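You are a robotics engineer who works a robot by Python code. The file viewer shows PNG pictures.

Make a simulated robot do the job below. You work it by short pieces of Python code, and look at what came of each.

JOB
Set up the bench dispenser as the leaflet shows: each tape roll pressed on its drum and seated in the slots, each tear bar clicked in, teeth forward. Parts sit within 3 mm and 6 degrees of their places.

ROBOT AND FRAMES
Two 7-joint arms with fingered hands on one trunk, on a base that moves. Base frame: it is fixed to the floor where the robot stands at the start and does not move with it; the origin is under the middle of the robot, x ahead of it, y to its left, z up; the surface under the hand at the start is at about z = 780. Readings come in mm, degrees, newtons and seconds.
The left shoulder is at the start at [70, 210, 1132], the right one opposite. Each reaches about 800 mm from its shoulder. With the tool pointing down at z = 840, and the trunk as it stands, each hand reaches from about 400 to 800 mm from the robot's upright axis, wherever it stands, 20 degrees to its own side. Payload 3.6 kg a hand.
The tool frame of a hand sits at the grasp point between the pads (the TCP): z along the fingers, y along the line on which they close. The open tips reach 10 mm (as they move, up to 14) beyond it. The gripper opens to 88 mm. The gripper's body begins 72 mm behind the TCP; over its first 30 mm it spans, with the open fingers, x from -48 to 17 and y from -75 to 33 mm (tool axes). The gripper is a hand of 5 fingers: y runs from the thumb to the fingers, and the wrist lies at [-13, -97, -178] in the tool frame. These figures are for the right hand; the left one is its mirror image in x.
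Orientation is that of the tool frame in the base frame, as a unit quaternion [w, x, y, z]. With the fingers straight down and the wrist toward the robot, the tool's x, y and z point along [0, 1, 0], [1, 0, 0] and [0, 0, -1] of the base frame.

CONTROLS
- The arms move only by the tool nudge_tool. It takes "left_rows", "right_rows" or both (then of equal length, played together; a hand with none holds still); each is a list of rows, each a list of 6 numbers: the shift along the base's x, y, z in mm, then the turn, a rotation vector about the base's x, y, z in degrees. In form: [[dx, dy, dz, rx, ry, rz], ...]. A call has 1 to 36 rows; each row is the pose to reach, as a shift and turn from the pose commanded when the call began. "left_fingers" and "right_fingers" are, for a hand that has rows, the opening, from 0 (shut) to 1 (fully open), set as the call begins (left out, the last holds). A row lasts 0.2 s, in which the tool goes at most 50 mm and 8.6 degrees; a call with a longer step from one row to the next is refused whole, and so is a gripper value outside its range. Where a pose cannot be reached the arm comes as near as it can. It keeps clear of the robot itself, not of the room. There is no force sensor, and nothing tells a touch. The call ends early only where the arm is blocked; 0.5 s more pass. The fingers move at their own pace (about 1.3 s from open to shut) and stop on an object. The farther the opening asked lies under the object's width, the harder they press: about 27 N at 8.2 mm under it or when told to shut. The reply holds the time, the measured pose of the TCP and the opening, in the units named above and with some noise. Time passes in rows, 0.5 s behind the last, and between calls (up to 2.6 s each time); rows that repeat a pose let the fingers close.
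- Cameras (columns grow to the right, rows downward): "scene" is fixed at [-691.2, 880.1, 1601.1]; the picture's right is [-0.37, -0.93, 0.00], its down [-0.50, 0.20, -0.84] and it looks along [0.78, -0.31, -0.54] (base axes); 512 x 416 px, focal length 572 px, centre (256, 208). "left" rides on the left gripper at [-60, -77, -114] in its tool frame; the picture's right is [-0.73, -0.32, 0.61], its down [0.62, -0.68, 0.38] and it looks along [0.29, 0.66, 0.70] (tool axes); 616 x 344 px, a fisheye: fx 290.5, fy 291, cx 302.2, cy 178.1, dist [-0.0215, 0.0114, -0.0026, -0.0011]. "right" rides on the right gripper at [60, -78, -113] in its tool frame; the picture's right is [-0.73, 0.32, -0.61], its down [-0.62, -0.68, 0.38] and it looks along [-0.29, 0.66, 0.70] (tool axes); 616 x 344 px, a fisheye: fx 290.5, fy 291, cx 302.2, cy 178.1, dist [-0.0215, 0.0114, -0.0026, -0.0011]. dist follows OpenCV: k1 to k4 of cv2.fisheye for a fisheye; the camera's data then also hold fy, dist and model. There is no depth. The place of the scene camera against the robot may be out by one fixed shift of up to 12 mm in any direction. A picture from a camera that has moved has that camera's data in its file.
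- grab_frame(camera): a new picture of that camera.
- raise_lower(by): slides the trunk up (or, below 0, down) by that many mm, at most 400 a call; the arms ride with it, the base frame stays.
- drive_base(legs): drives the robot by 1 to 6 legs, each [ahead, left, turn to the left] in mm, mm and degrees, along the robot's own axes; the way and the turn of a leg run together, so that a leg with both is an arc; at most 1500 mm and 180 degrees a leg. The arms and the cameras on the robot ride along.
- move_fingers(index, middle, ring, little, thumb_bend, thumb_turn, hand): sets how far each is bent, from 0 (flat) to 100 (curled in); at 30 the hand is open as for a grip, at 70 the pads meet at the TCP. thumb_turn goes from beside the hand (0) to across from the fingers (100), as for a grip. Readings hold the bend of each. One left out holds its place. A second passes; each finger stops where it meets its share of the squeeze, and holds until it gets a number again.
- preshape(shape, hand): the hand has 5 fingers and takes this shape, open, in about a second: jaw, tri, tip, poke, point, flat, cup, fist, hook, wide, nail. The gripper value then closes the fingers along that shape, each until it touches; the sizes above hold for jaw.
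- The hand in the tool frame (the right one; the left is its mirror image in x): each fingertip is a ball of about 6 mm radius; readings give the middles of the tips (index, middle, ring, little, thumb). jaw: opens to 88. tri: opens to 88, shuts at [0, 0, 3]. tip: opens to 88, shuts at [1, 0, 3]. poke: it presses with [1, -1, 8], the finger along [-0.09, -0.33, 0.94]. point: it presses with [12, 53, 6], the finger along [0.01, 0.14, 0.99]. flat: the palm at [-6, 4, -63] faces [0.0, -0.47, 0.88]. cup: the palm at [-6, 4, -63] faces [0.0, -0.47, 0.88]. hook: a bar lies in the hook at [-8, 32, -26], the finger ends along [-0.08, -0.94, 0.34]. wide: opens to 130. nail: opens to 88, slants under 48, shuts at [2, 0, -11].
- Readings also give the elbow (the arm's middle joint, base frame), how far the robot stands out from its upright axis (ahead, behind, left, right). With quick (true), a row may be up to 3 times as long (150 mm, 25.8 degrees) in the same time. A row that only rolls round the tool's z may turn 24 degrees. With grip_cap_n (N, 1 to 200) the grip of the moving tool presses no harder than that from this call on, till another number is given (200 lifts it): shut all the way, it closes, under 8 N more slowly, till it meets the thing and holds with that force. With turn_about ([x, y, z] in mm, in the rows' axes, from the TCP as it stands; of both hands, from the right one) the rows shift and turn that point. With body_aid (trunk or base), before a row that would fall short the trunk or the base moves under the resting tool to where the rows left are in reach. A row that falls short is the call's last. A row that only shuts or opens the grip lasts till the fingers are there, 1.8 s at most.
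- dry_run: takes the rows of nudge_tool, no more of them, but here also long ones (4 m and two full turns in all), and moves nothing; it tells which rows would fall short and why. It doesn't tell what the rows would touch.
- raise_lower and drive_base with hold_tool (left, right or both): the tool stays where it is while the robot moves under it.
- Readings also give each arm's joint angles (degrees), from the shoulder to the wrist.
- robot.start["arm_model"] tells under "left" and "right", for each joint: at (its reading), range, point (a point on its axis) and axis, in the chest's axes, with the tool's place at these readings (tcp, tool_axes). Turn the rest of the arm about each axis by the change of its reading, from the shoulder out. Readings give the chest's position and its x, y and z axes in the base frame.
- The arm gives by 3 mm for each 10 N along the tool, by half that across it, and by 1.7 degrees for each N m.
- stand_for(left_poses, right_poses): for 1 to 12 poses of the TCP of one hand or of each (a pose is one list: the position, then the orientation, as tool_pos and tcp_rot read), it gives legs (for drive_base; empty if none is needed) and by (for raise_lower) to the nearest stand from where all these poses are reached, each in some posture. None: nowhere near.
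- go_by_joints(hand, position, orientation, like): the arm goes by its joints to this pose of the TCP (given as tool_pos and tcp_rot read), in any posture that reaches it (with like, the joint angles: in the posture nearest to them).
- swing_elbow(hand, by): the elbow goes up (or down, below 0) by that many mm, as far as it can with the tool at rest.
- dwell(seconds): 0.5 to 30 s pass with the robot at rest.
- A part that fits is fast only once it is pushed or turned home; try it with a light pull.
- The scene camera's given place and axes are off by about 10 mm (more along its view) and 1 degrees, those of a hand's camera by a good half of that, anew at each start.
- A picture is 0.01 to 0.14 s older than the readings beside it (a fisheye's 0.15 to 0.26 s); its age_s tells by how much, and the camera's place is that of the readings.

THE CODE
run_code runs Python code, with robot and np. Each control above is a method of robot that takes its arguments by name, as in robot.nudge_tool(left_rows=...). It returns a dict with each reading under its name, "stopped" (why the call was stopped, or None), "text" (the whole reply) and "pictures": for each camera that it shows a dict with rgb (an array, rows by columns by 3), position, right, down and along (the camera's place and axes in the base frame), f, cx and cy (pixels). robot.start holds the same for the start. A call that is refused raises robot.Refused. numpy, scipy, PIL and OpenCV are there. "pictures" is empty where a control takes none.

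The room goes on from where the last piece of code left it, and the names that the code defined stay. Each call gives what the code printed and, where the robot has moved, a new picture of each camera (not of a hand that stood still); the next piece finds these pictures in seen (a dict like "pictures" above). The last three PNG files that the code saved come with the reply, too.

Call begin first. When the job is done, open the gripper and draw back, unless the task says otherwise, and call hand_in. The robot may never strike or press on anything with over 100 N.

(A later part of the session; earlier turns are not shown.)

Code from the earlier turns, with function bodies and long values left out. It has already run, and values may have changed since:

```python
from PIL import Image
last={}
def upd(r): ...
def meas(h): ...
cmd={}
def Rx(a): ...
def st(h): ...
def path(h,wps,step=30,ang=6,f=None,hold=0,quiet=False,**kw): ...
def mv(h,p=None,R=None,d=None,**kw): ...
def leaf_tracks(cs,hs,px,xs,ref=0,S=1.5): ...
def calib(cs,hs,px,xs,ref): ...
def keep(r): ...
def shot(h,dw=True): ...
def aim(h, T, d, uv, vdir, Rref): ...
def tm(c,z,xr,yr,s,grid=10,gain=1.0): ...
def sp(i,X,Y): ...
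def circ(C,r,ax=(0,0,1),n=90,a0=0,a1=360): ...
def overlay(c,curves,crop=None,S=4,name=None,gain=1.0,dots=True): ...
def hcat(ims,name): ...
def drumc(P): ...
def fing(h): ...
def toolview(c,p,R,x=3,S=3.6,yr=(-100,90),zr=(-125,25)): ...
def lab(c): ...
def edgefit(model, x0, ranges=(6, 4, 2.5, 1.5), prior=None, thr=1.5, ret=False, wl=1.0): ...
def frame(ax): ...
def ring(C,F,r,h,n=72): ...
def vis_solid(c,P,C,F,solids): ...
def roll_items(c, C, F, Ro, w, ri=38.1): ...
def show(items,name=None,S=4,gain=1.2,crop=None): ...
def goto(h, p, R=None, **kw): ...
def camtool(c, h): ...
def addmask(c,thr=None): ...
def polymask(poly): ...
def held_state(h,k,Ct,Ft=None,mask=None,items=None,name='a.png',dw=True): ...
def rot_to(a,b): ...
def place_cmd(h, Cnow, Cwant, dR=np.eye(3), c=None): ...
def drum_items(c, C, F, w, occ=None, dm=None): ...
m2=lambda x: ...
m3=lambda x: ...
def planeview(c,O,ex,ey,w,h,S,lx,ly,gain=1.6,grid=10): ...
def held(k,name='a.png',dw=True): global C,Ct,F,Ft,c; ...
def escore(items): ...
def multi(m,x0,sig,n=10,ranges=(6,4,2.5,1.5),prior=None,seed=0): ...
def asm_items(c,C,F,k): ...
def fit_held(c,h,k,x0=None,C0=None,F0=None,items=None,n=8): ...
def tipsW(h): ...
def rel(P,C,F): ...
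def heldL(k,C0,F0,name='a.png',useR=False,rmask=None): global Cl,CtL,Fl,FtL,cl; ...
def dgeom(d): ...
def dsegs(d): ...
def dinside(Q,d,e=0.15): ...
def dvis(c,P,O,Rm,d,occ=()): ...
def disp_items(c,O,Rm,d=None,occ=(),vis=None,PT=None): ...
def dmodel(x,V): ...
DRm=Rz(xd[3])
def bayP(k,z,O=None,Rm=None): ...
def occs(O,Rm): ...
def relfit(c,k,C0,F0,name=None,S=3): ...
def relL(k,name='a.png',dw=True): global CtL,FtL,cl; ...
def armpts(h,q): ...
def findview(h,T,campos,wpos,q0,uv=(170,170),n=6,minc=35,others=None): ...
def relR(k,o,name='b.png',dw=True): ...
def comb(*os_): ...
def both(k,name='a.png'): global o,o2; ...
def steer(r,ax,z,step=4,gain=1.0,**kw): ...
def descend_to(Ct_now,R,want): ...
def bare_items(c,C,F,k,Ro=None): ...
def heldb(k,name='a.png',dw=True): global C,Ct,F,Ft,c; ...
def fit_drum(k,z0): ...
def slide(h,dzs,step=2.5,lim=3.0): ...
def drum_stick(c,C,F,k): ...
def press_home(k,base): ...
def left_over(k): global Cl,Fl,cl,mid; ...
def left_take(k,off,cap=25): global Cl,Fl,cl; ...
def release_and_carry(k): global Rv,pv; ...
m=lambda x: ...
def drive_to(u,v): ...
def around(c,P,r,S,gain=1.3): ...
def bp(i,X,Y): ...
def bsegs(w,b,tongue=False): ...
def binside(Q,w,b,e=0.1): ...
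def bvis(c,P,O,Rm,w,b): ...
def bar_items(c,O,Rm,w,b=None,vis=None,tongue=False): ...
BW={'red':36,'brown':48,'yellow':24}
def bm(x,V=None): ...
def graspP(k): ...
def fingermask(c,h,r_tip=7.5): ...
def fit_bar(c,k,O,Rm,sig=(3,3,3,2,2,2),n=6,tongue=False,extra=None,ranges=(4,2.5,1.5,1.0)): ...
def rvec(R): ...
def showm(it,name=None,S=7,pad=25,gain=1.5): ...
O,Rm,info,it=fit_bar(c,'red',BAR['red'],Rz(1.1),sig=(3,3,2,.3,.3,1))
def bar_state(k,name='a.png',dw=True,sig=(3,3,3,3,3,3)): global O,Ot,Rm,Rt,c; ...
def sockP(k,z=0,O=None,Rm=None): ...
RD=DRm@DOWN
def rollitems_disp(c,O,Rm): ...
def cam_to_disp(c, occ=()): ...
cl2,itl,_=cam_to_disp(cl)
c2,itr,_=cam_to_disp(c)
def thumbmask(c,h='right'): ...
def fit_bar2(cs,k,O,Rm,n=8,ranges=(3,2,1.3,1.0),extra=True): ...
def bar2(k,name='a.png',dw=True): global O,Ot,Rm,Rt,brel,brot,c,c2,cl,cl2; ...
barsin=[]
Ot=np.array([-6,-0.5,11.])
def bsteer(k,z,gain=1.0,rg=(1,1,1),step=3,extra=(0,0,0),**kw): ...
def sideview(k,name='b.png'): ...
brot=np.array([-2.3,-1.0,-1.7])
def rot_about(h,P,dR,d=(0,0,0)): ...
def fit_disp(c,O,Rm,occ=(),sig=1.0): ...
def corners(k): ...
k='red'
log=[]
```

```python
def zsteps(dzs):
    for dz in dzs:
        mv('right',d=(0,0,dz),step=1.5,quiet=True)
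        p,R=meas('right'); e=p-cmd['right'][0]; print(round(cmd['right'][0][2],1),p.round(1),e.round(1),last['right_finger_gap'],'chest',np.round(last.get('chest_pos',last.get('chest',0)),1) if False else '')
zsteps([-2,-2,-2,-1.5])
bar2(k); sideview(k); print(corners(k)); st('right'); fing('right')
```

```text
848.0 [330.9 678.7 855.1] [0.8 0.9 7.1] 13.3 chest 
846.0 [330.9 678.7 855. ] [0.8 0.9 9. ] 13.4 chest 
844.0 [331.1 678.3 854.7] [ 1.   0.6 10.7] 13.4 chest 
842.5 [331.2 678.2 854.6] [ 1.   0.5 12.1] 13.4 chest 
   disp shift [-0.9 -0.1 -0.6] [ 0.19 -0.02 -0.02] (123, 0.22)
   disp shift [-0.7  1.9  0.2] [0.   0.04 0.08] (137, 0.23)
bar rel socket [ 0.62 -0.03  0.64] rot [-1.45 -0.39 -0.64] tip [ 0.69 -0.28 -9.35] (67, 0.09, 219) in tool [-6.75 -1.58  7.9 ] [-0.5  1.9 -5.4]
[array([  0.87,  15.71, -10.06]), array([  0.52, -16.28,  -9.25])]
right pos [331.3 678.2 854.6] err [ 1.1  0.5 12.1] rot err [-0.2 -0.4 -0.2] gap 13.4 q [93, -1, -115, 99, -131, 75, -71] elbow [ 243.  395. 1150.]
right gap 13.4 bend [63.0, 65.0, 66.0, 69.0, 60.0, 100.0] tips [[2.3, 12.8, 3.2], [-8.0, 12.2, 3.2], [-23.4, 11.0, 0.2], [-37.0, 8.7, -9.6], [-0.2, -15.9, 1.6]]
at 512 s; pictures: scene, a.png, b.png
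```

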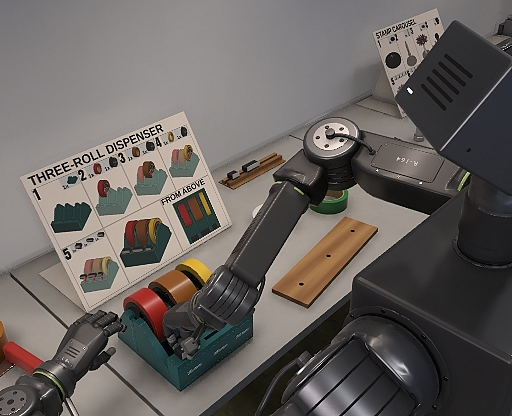

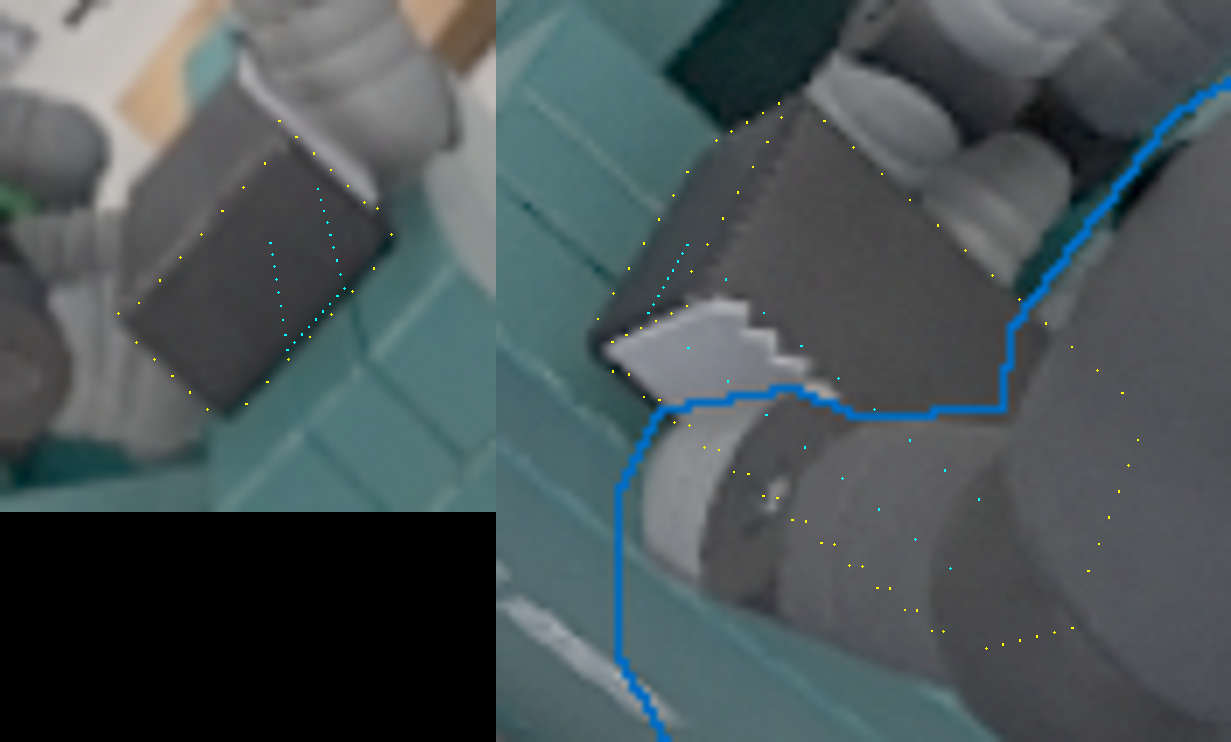

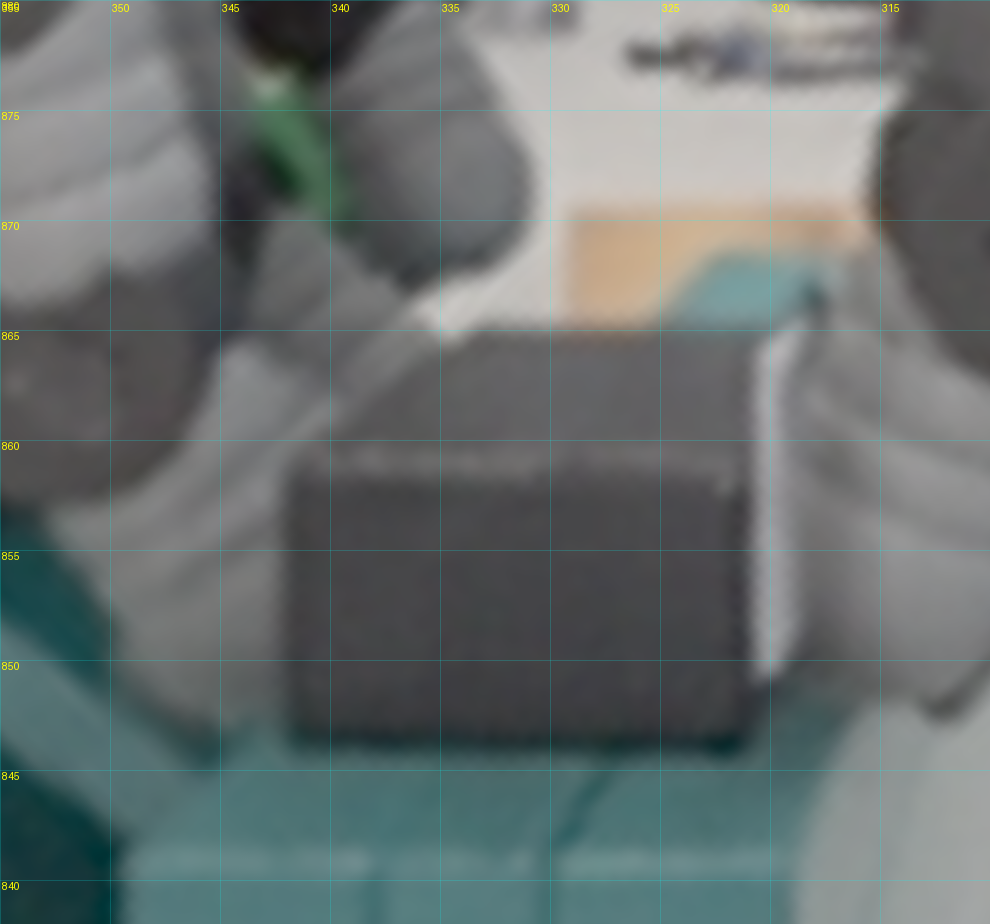

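```python
zsteps([4,4,3,1,1,1,1])
bar2(k); sideview(k); print(corners(k)); st('right'); fing('right')
```

```text
846.5 [331.2 678.2 854.8] [1.  0.5 8.3] 13.3 chest 
850.5 [331.1 678.1 855.2] [1.  0.4 4.7] 13.2 chest 
853.5 [330.6 677.  856.2] [ 0.5 -0.7  2.7] 12.9 chest 
854.5 [330.6 677.  856.3] [ 0.5 -0.7  1.8] 12.9 chest 
855.5 [330.6 677.  856.5] [ 0.5 -0.7  1. ] 12.9 chest 
856.5 [330.2 678.2 856. ] [ 0.1  0.5 -0.5] 12.8 chest 
857.5 [331.3 677.2 856.6] [ 1.1 -0.5 -0.9] 12.8 chest 
   disp shift [ 0.2  1.3 -0.3] [0.03 0.   0.  ] (114, 0.26)
   disp shift [ 0.2  3.  -0.5] [0.01 0.19 0.07] (139, 0.19)
bar rel socket [0.77 0.14 1.87] rot [-2.68 -1.57 -0.23] tip [ 1.05 -0.33 -8.12] (67, 0.21, 229) in tool [-6.57 -1.21  9.31] [-1.6  0.5 -5.1]
[array([ 1.13, 15.64, -9.16]), array([  0.98, -16.32,  -7.67])]
right pos [331.3 677.2 856.6] err [ 1.1 -0.5 -0.9] rot err [-0.3 -0.1 -0.1] gap 12.8 q [94, -1, -114, 100, -131, 75, -71] elbow [ 242.  395. 1153.]
right gap 12.8 bend [63.0, 64.0, 65.0, 69.0, 60.0, 100.0] tips [[2.6, 12.0, 3.8], [-7.1, 12.5, 2.9], [-23.4, 11.0, 0.2], [-37.0, 8.7, -9.6], [-0.2, -15.9, 1.6]]
at 516 s; pictures: scene, a.png, b.png
```

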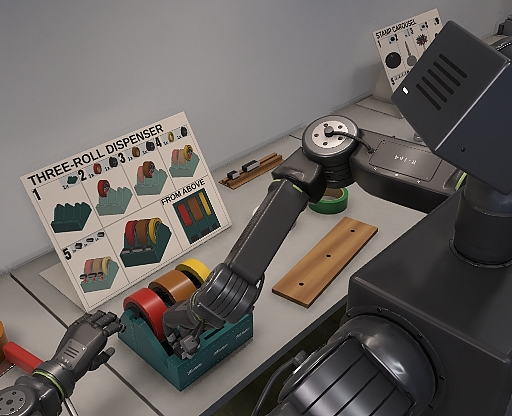

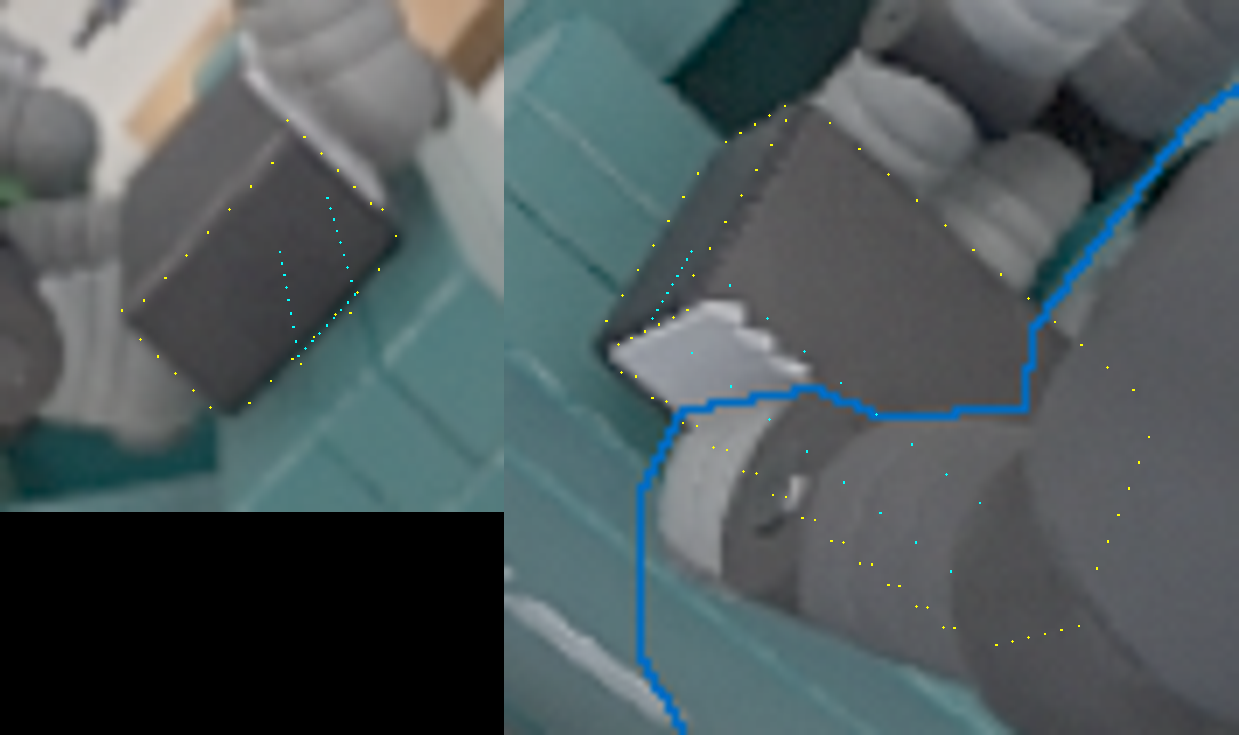

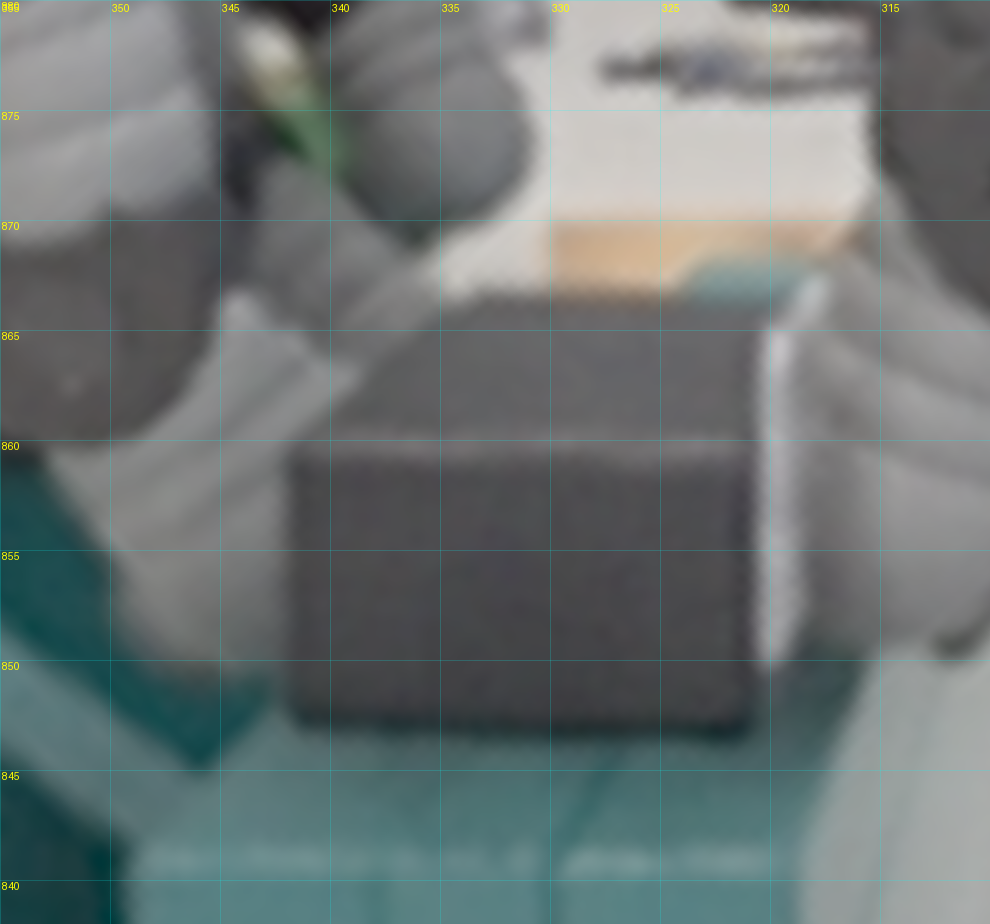

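```python
import io,contextlib
def qbar(k):
    with contextlib.redirect_stdout(io.StringIO()): bar2(k,None)
    p,R=meas('right'); e=p-cmd['right'][0]
    print('cmd',round(cmd['right'][0][2],1),'tcp',p.round(1),'err',e.round(1),'bar',brel.round(2),brot.round(1),'Ot',Ot.round(1))
for i in range(4):
    mv('right',d=(0,0,1),step=1.5,quiet=True); qbar(k)
sideview(k)
```

```text
cmd 858.5 tcp [330.3 677.7 859.3] err [ 0.1 -0.1  0.8] bar [0.63 0.16 3.12] [-3.5 -0.8 -0.3] Ot [-6.7 -1.3  9.2]
cmd 859.5 tcp [330.9 678.4 860.3] err [0.8 0.7 0.8] bar [0.55 0.12 4.25] [-2.9 -1.4  0.2] Ot [-6.7 -1.   9.5]
cmd 860.5 tcp [330.7 678.1 860.7] err [0.6 0.4 0.2] bar [0.27 0.34 5.39] [-3.8 -0.7 -0.3] Ot [-6.6 -1.5  9. ]
cmd 861.5 tcp [329.6 678.6 863. ] err [-0.5  0.9  1.5] bar [0.23 0.24 6.17] [-3.4 -1.   0. ] Ot [-6.6 -1.3  9.2]
at 520 s; pictures: scene, right, b.png
```

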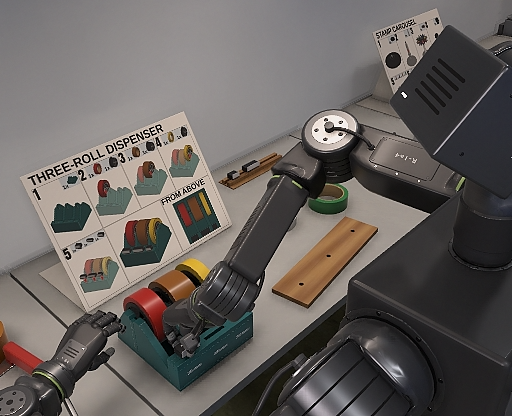

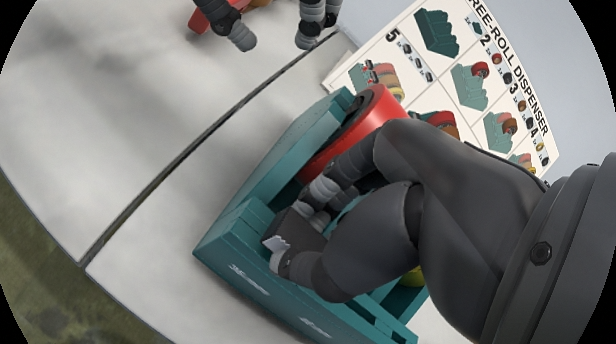

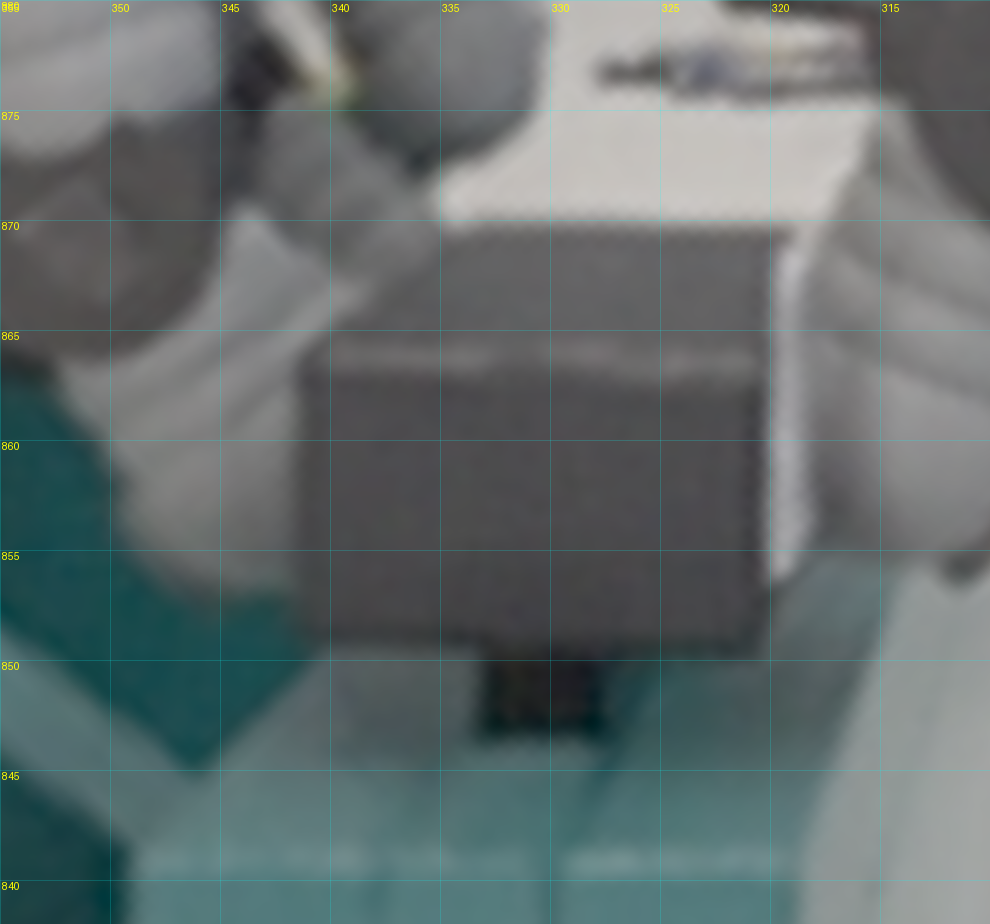

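```python
mv('right',d=(0,-0.3,-6.3),step=1.5); qbar(k)
mv('right',d=(0,0,0),f=34/88,hold=3)
fing('right')
mv('right',d=(0,0,25),step=6)
cl=shot('left'); c=shot('right',False)
def seatfit(k,name='a.png',useR=True,O0=None):
    global cl,c,cl2,c2,O,Rm,brel,brot
    cl=shot('left',True); c=shot('right',False); cl['mask']=fingermask(cl,'left'); c['mask']=fingermask(c,'right')
    occ=[(sockP(j,6),Rx(90),14,-BW[j]/2-3,BW[j]/2+3) for j in set(barsin+[k])]
    cl2,itl,_=cam_to_disp(cl,occ); c2,itr,_=cam_to_disp(c,occ); c2['mask']=c['mask']
    O,Rm,info,it=fit_bar2([(cl2,True),(c2,False)],k,sockP(k,0.7) if O0 is None else O0,DRm)
    brel=DRm.T@(O-sockP(k)); brot=rvec(DRm.T@Rm)
    print('bar rel socket',brel.round(2),'rot',brot.round(2),info)
    if name: hcat([showm([it[0]],S=8,pad=14,gain=1.7),showm([it[1]],S=7,pad=14,gain=1.7)],name)
seatfit(k); sideview(k)
```

```text
right pos [330.1 678.4 856.7] err [-0.1  1.   1.5] rot err [ 0.   0.1 -0.1] gap 13.1 q [94, -1, -114, 100, -130, 75, -71] elbow [ 241.  396. 1154.]
cmd 855.2 tcp [330.  678.5 856.7] err [-0.2  1.   1.5] bar [0.53 0.1  1.64] [-3.5 -1.6  0.2] Ot [-6.8 -1.1  9.2]
right pos [328.5 678.1 855.1] err [-1.6  0.7 -0.1] rot err [ 0.1  0.  -0.2] gap 34.6 q [94, -1, -114, 100, -130, 75, -71] elbow [ 240.  394. 1153.]
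right gap 34.6 bend [54.0, 54.0, 55.0, 55.0, 53.0, 100.0] tips [[4.7, 22.6, 3.9], [-9.7, 23.2, 2.6], [-23.6, 23.1, 0.3], [-36.2, 24.9, -9.9], [-0.1, -24.0, 1.7]]
right pos [329.2 678.  881.5] err [-0.9  0.6  1.3] rot err [ 0.1  0.  -0.2] gap 34.6 q [100, -2, -115, 102, -125, 73, -70] elbow [ 240.  400. 1185.]
   disp shift [ 0.   1.3 -0.4] [ 0.06  0.01 -0.03] (149, 0.25)
   disp shift [ 0.2  2.2 -0.8] [ 0.01  0.25 -0.02] (149, 0.18)
bar rel socket [0.16 0.17 0.41] rot [-0.47 -0.45  0.85] (77, 0.16, 273)
at 526 s; pictures: scene, right, a.png, b.png
```

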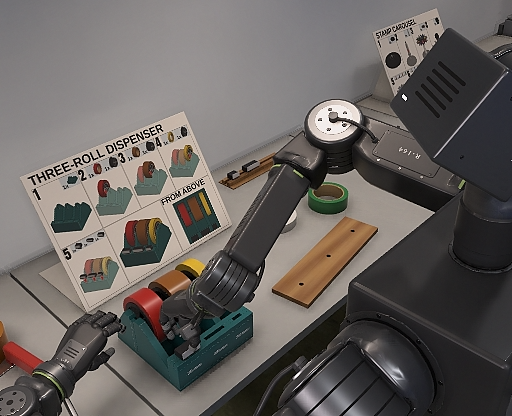

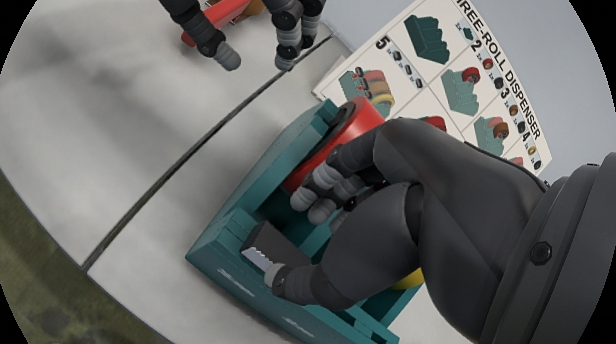

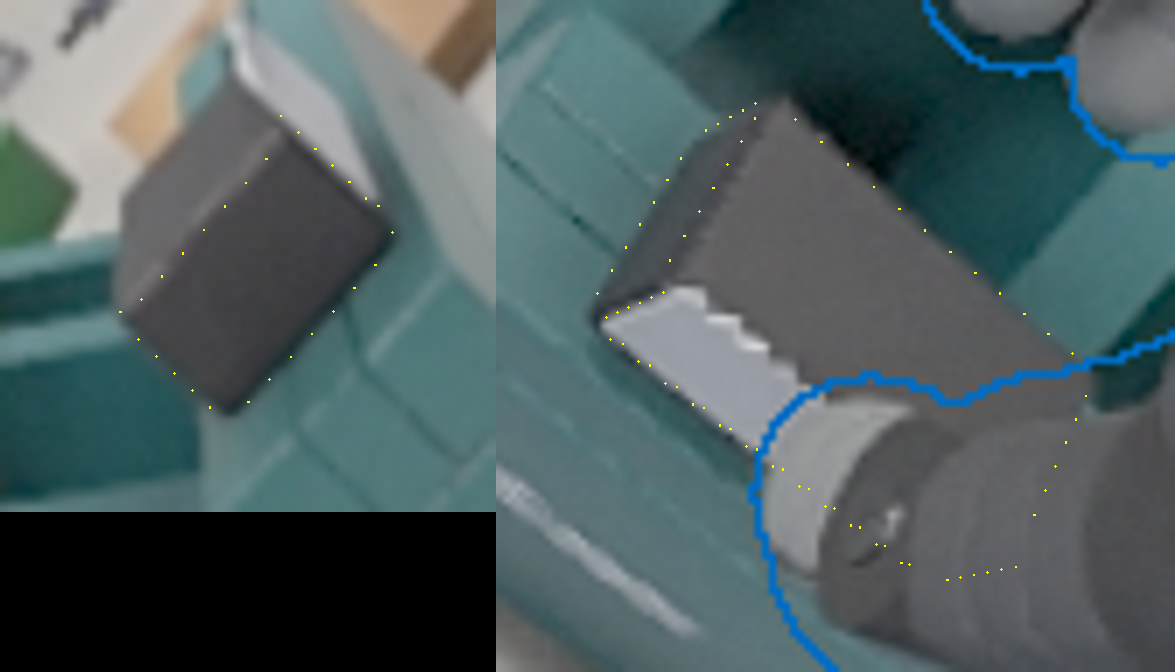

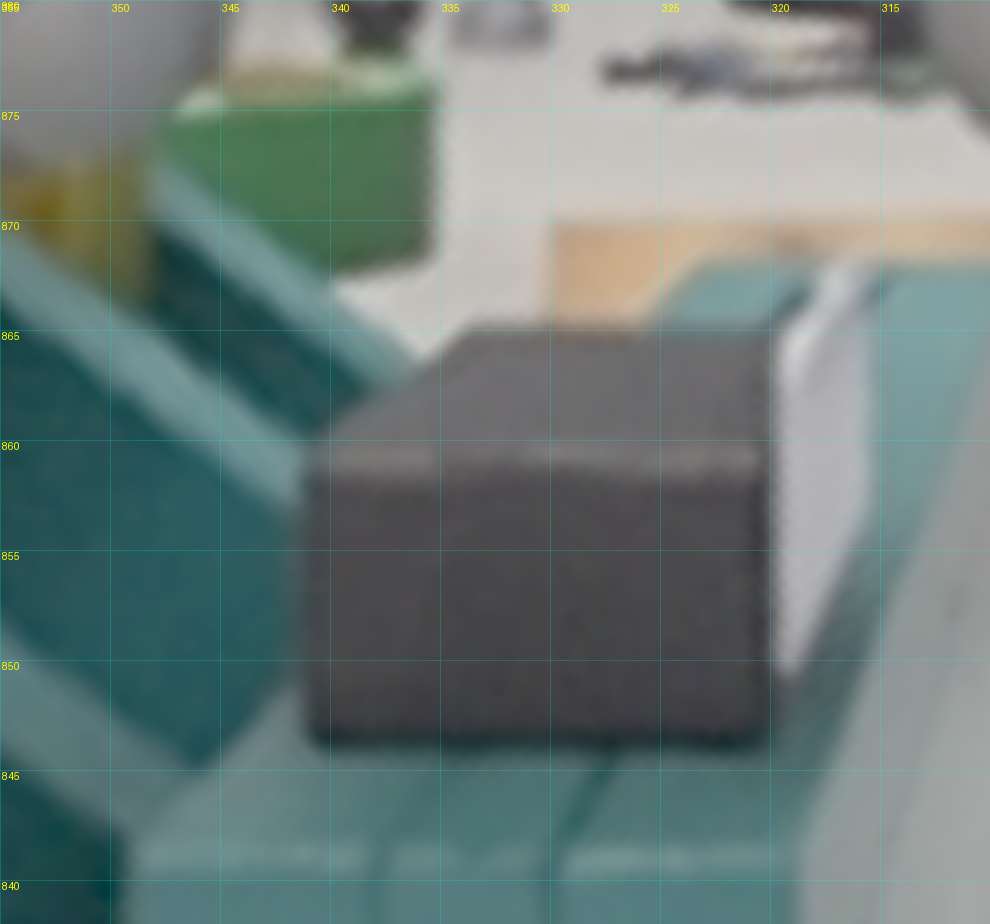

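```python
mv('right',(328,668,915),RD,step=10)
r=upd(robot.preshape(shape='poke',hand='right')); fing('right'); st('right')
c=shot('right'); cl=shot('left',False)
hcat([Image.fromarray(cl['rgb']),Image.fromarray(c['rgb'])],'a.png'); print(RD)
```

```text
right pos [327.1 669.9 915.9] err [-0.9  1.9  0.9] rot err [-0.1 -0.1 -0. ] gap 34.6 q [108, -1, -115, 104, -115, 72, -67] elbow [ 231.  396. 1227.]
right gap 0.1 bend [67.0, 90.0, 92.0, 92.0, 100.0, 94.0] tips [[0.7, 4.9, 3.4], [-8.2, -3.2, -35.1], [-20.6, -5.9, -43.0], [-34.0, -6.8, -46.6], [9.3, 1.0, -31.9]]
right pos [327.1 669.6 915.8] err [-0.9  1.6  0.8] rot err [-0.3 -0.  -0. ] gap 0.1 q [108, -1, -115, 104, -115, 72, -67] elbow [ 231.  396. 1227.]
[[ 0.01  1.    0.  ]
 [ 1.   -0.01  0.  ]
 [ 0.    0.   -1.  ]]
at 530 s; pictures: scene, right, a.png
```

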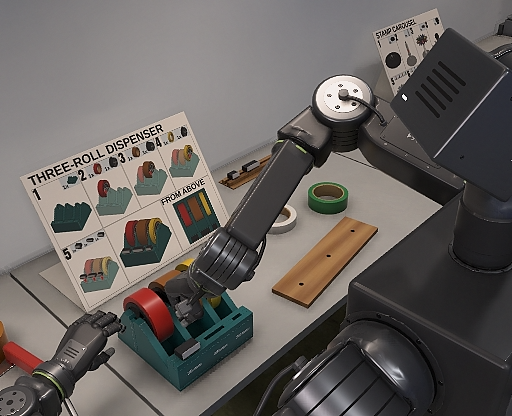

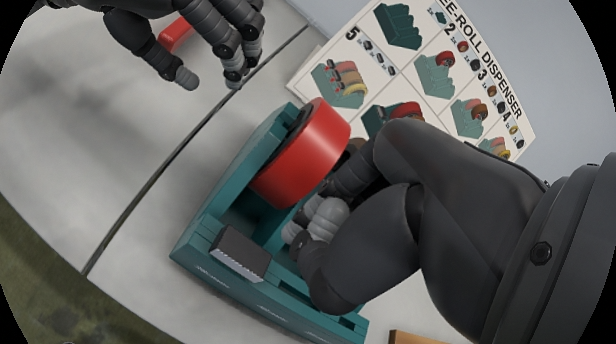

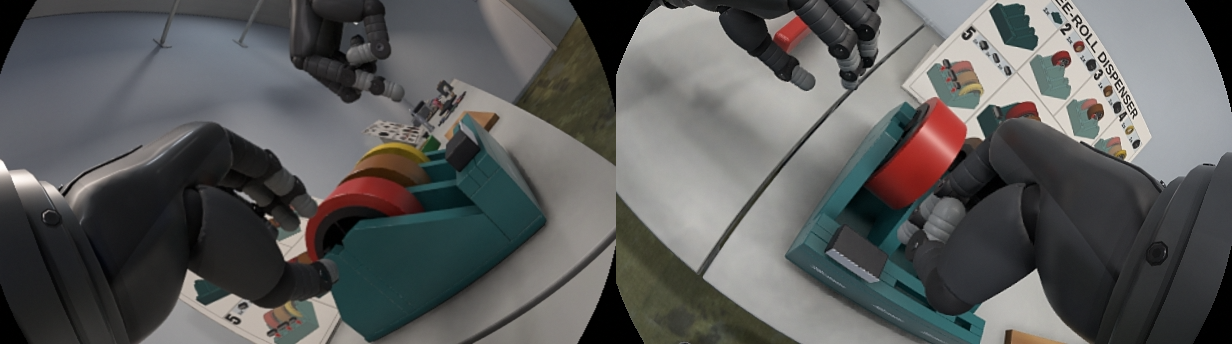

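```python
def tipW(h,i=0):
    p,R=meas(h); return p+R@np.array(last[h+'_fingertips'][i])
tgt=sockP(k,12.7+6+5)+[1.0,-1.0,0]
d=tgt-tipW('right'); mv('right',d=d,step=10); print(tipW('right'),tgt)
def side2(k,name='b.png'):
    global cl,cl2
    cl=shot('left'); cl['mask']=fingermask(cl,'left')
    occ=[(sockP(j,6),Rx(90),14,-BW[j]/2-3,BW[j]/2+3) for j in set(barsin+[k])]
    cl2,itl,_=cam_to_disp(cl,occ); S0=sockP(k)
    planeview(cl2,(375,S0[1],905),(-1,0,0),(0,0,-1),75,65,12,0,2,1.8,5).save(name)
side2(k)
```

```text
right pos [330.5 664.8 873.4] err [-0.9  0.2  0.2] rot err [-0.3 -0.  -0. ] gap 0.1 q [102, -2, -118, 101, -122, 72, -65] elbow [ 239.  399. 1196.]
[331.17 666.6  869.59] [331.3  668.12 870.19]
   disp shift [ 0.1  1.4 -0.4] [ 0.04  0.02 -0.02] (147, 0.21)
at 532 s; pictures: scene, right, b.png
```

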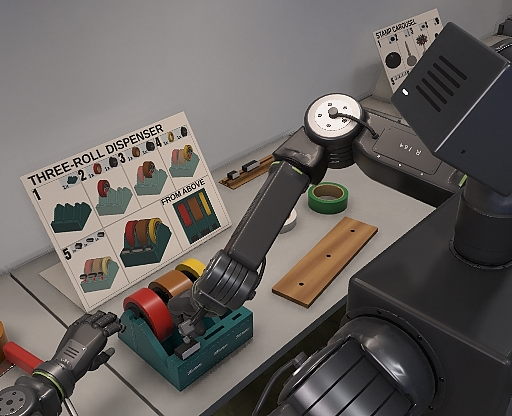

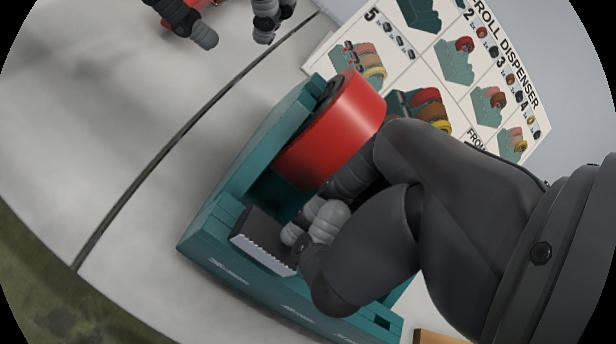

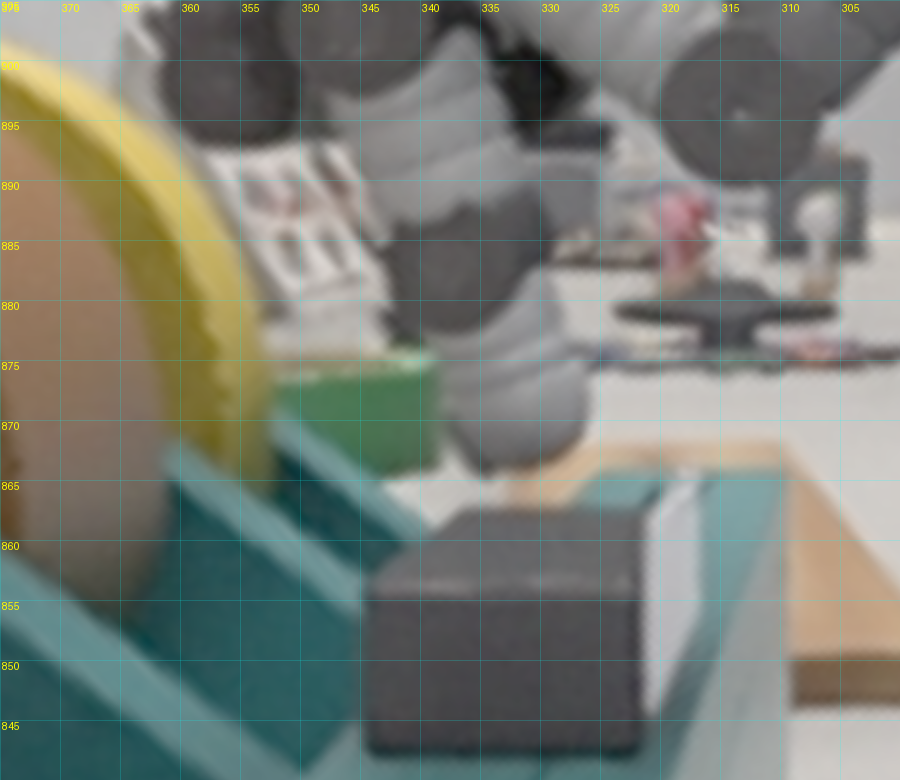

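```python
def psteps(dzs):
    for dz in dzs:
        mv('right',d=(0,0,dz),step=2,quiet=True)
        p,R=meas('right'); e=p-cmd['right'][0]; print(round(cmd['right'][0][2],1),p.round(1),e.round(1),'tip',last['right_fingertips'][0],tipW('right').round(1),last['right_bend'][0])
mv('right',d=(-2,1.5,-3),step=2)
psteps([-3,-2,-2,-2,-2,-2])
side2(k)
```

```text
right pos [328.7 666.  871.5] err [-0.6 -0.2  1.3] rot err [-0.3 -0.  -0. ] gap 0.1 q [101, -2, -118, 101, -122, 72, -65] elbow [ 238.  396. 1190.]
867.2 [329.4 667.3 870.4] [0.1 1.1 3.2] tip [2.8, 0.1, 2.7] [329.5 670.1 867.7] 71.0
865.2 [329.  667.  870.4] [-0.3  0.8  5.2] tip [2.3, 0.4, 2.3] [329.5 669.3 868.1] 71.0
863.2 [329.7 666.8 870.2] [0.4 0.6 7. ] tip [2.2, -0.2, 3.1] [329.5 669.  867.1] 71.0
861.2 [330.1 665.9 869.5] [ 0.8 -0.3  8.3] tip [2.2, -0.2, 3.1] [329.9 668.1 866.4] 71.0
859.2 [330.6 665.9 869.3] [ 1.3 -0.3 10.1] tip [2.3, -1.1, 1.3] [329.5 668.2 868. ] 71.0
857.2 [330.5 666.  868.4] [ 1.1 -0.1 11.2] tip [2.3, -1.1, 1.3] [329.4 668.4 867.1] 71.0
   disp shift [0.4 1.1 0.5] [ 0.03  0.01 -0.01] (154, 0.19)
at 536 s; pictures: scene, right, b.png
```

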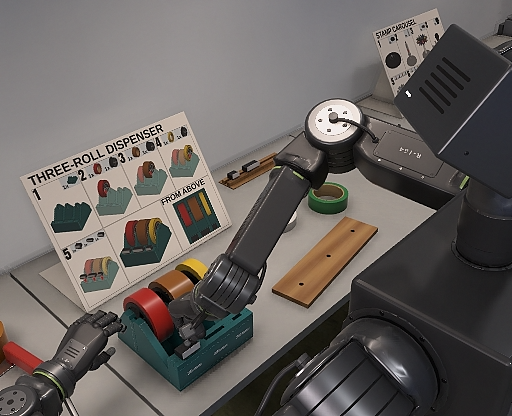

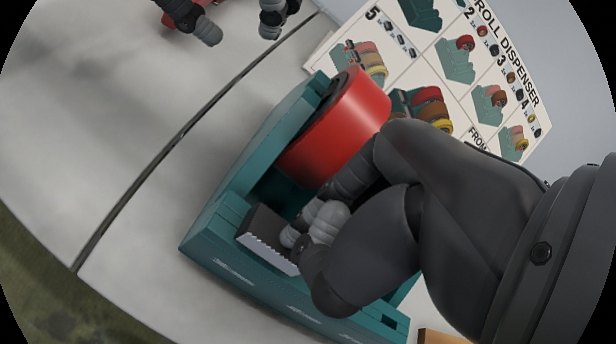

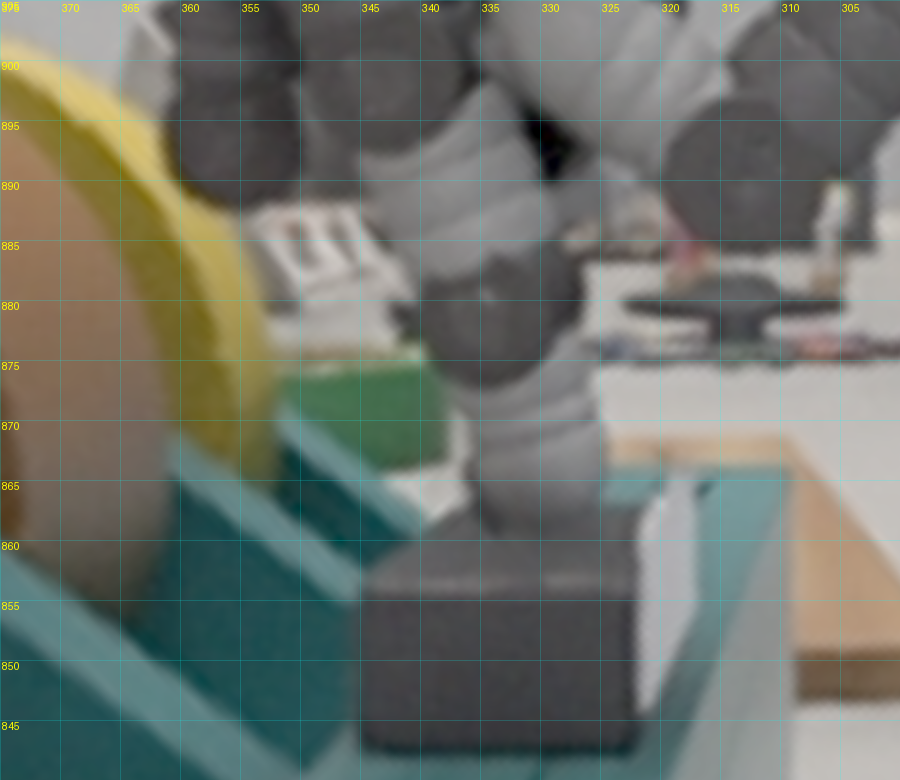

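```python
psteps([-1.5]); upd(robot.dwell(seconds=0.5)); st('right')
path('right',[(cmd['right'][0]+[0,0,16],None,4),((322,672,920),None,12)])
r=upd(robot.preshape(shape='jaw',hand='right')); fing('right')
mv('right',d=(0,0,0),f=36/88,hold=2); fing('right')
mv('right',(330,676,885),RD,step=10)
seatfit(k); sideview(k)
```

```text
855.7 [330.5 666.  868. ] [ 1.1 -0.1 12.3] tip [2.3, -1.1, 1.3] [329.4 668.4 866.7] 71.0
right pos [330.5 666.  868. ] err [ 1.1 -0.1 12.3] rot err [ 0.3 -0.6 -0.3] gap 0.1 q [100, -2, -118, 101, -124, 72, -64] elbow [ 240.  398. 1186.]
right pos [321.5 672.3 921.9] err [-0.5  0.3  1.9] rot err [-0.2  0.  -0.1] gap 0.1 q [109, -2, -114, 104, -114, 73, -66] elbow [ 230.  399. 1229.]
right gap 78.9 bend [33.0, 36.0, 37.0, 42.0, 35.0, 98.0] tips [[4.0, 44.1, 3.8], [-9.4, 44.1, 3.7], [-23.4, 41.2, 2.1], [-38.3, 38.8, -11.8], [0.6, -46.7, 1.5]]
right pos [321.5 672.3 921.8] err [-0.5  0.3  1.8] rot err [-0.2  0.  -0.1] gap 36.3 q [109, -2, -114, 104, -114, 73, -66] elbow [ 230.  399. 1229.]
right gap 36.3 bend [54.0, 54.0, 53.0, 54.0, 54.0, 100.0] tips [[5.5, 24.2, 2.9], [-9.5, 23.8, 2.4], [-23.0, 24.5, -0.2], [-35.6, 26.4, -10.2], [0.2, -24.0, 3.3]]
right pos [329.1 676.8 886. ] err [-0.9  0.8  1. ] rot err [-0.2  0.  -0.1] gap 35.8 q [101, -2, -114, 100, -121, 75, -67] elbow [ 238.  401. 1188.]
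   disp shift [-0.4  1.6 -0.9] [ 0.16 -0.02 -0.1 ] (148, 0.21)
   disp shift [-0.6  0.8  0.5] [ 0.01  0.31 -0.03] (148, 0.21)
bar rel socket [ 0.38 -0.54  0.21] rot [-0.14 -0.37  0.24] (82, 0.16, 295)
at 544 s; pictures: scene, right, a.png, b.png
```

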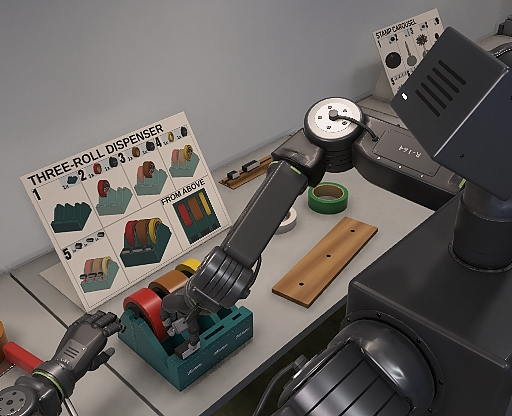

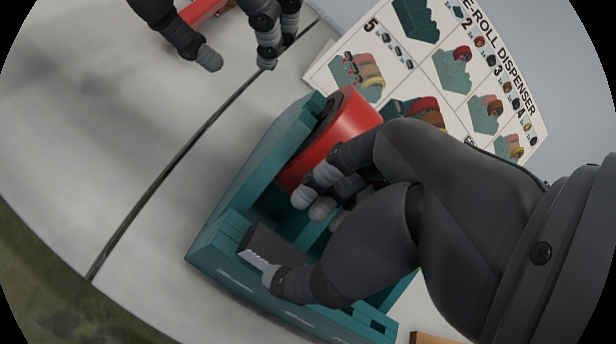

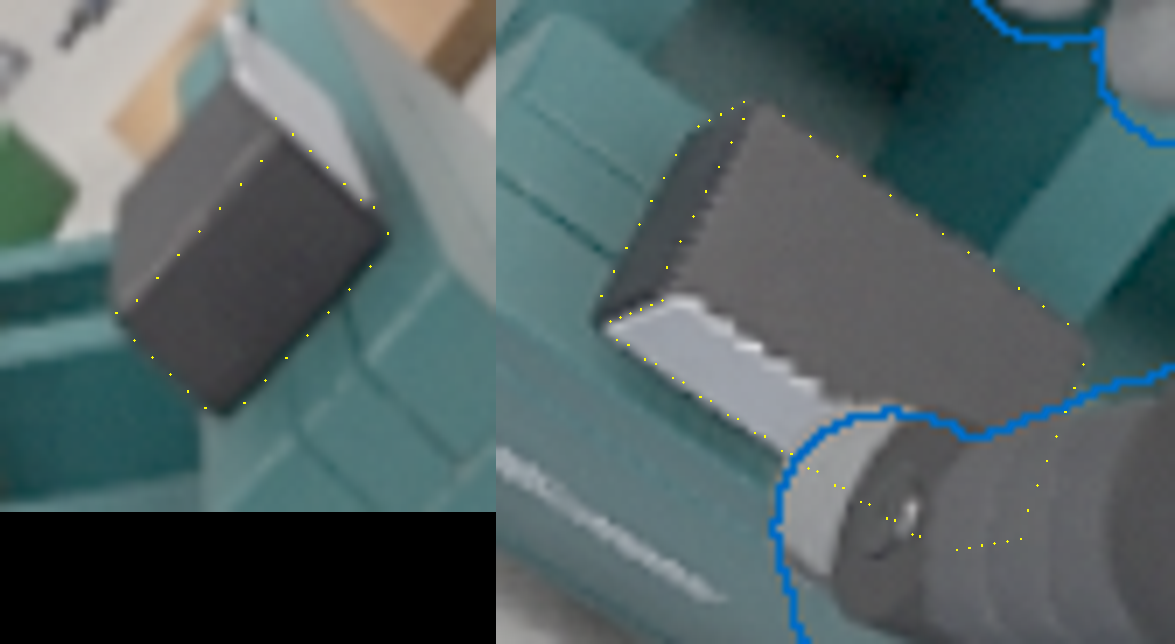

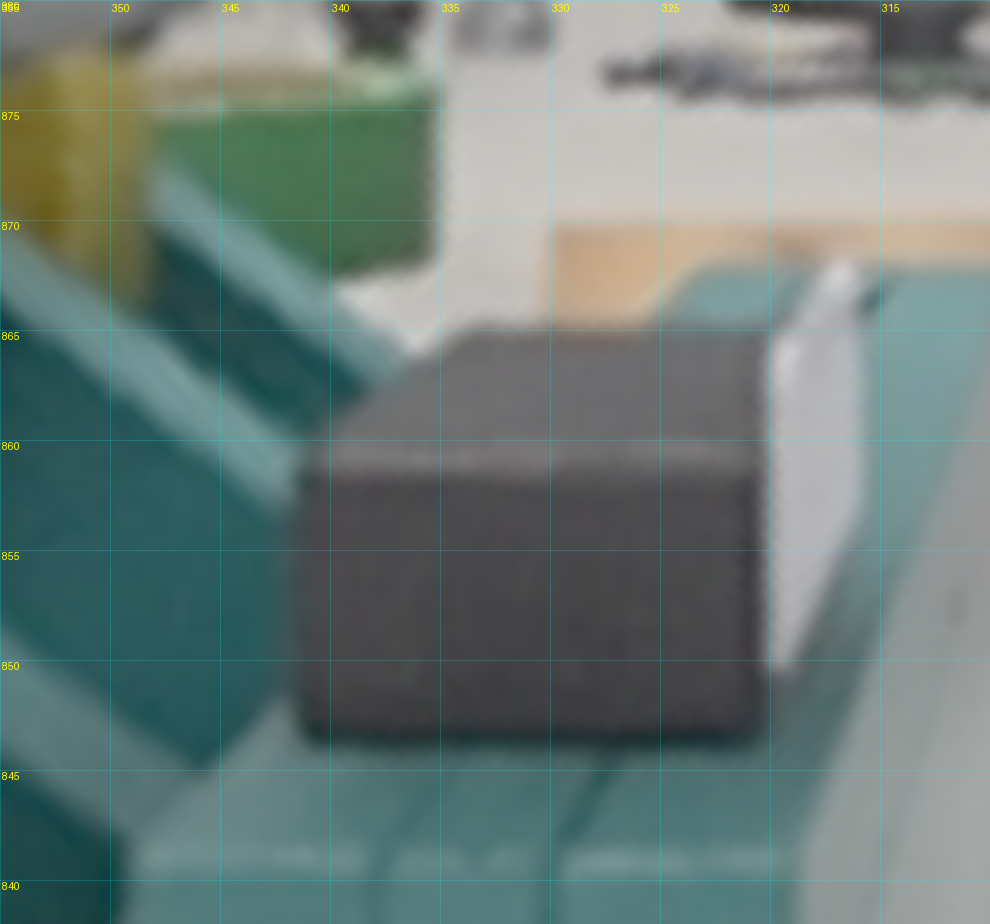

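```python
p,R=camtool(c2,'right')
want=O-R@np.array([-3,-1.2,11.5]); d=want-p; print(d)
path('right',[(cmd['right'][0]+[d[0],d[1],-10],None,8),(cmd['right'][0]+d,None,6)])
mv('right',d=(0,0,0),f=0,hold=4,grip_cap_n=14); fing('right')
p,R=camtool(shot('right'),'right'); Ot=np.array([-3,-1.2,11.5]); Rt=R.T@Rm
qbar(k)
for i in range(4):
    mv('right',d=(0,0,1),step=1.5,quiet=True); qbar(k)
sideview(k)
```

```text
[  1.73  -3.19 -27.67]
right pos [330.1 672.8 857.6] err [-1.6 -0.   0.3] rot err [-0.2  0.  -0.1] gap 35.8 q [97, -2, -116, 99, -125, 74, -67] elbow [ 241.  398. 1166.]
right pos [330.3 672.9 857.5] err [-1.4  0.1  0.2] rot err [-0.2  0.   0.1] gap 16.8 q [97, -2, -116, 99, -125, 74, -67] elbow [ 241.  398. 1166.]
right gap 16.8 bend [64.0, 63.0, 64.0, 69.0, 59.0, 100.0] tips [[4.9, 13.7, 3.0], [-9.2, 12.5, 3.4], [-22.6, 12.6, -0.5], [-34.6, 8.7, -9.8], [0.5, -17.1, 1.9]]
cmd 857.3 tcp [330.3 672.8 857.5] err [-1.4 -0.   0.2] bar [ 0.77 -0.53  0.53] [-1.1 -0.9  0.9] Ot [-3.3 -1.1 11. ]
cmd 858.3 tcp [330.3 672.7 857.8] err [-1.4 -0.1 -0.5] bar [ 0.85 -0.56  0.35] [-0.7 -1.   1. ] Ot [-3.2 -1.  11.3]
cmd 859.3 tcp [330.5 672.8 858.1] err [-1.3  0.  -1.2] bar [ 0.82 -0.55  0.32] [-0.5 -0.9  1. ] Ot [-3.3 -1.2 11.7]
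cmd 860.3 tcp [330.9 674.  861.7] err [-0.8  1.2  1.4] bar [ 0.7  -0.37  4.48] [-0.9 -0.4 -0.9] Ot [-3.  -1.4 11. ]
cmd 861.3 tcp [331.2 673.8 862.1] err [-0.5  1.   0.8] bar [ 0.5  -0.08  4.63] [-0.5  0.9 -0.5] Ot [-2.9 -1.6 10.9]
at 552 s; pictures: scene, right, b.png
```

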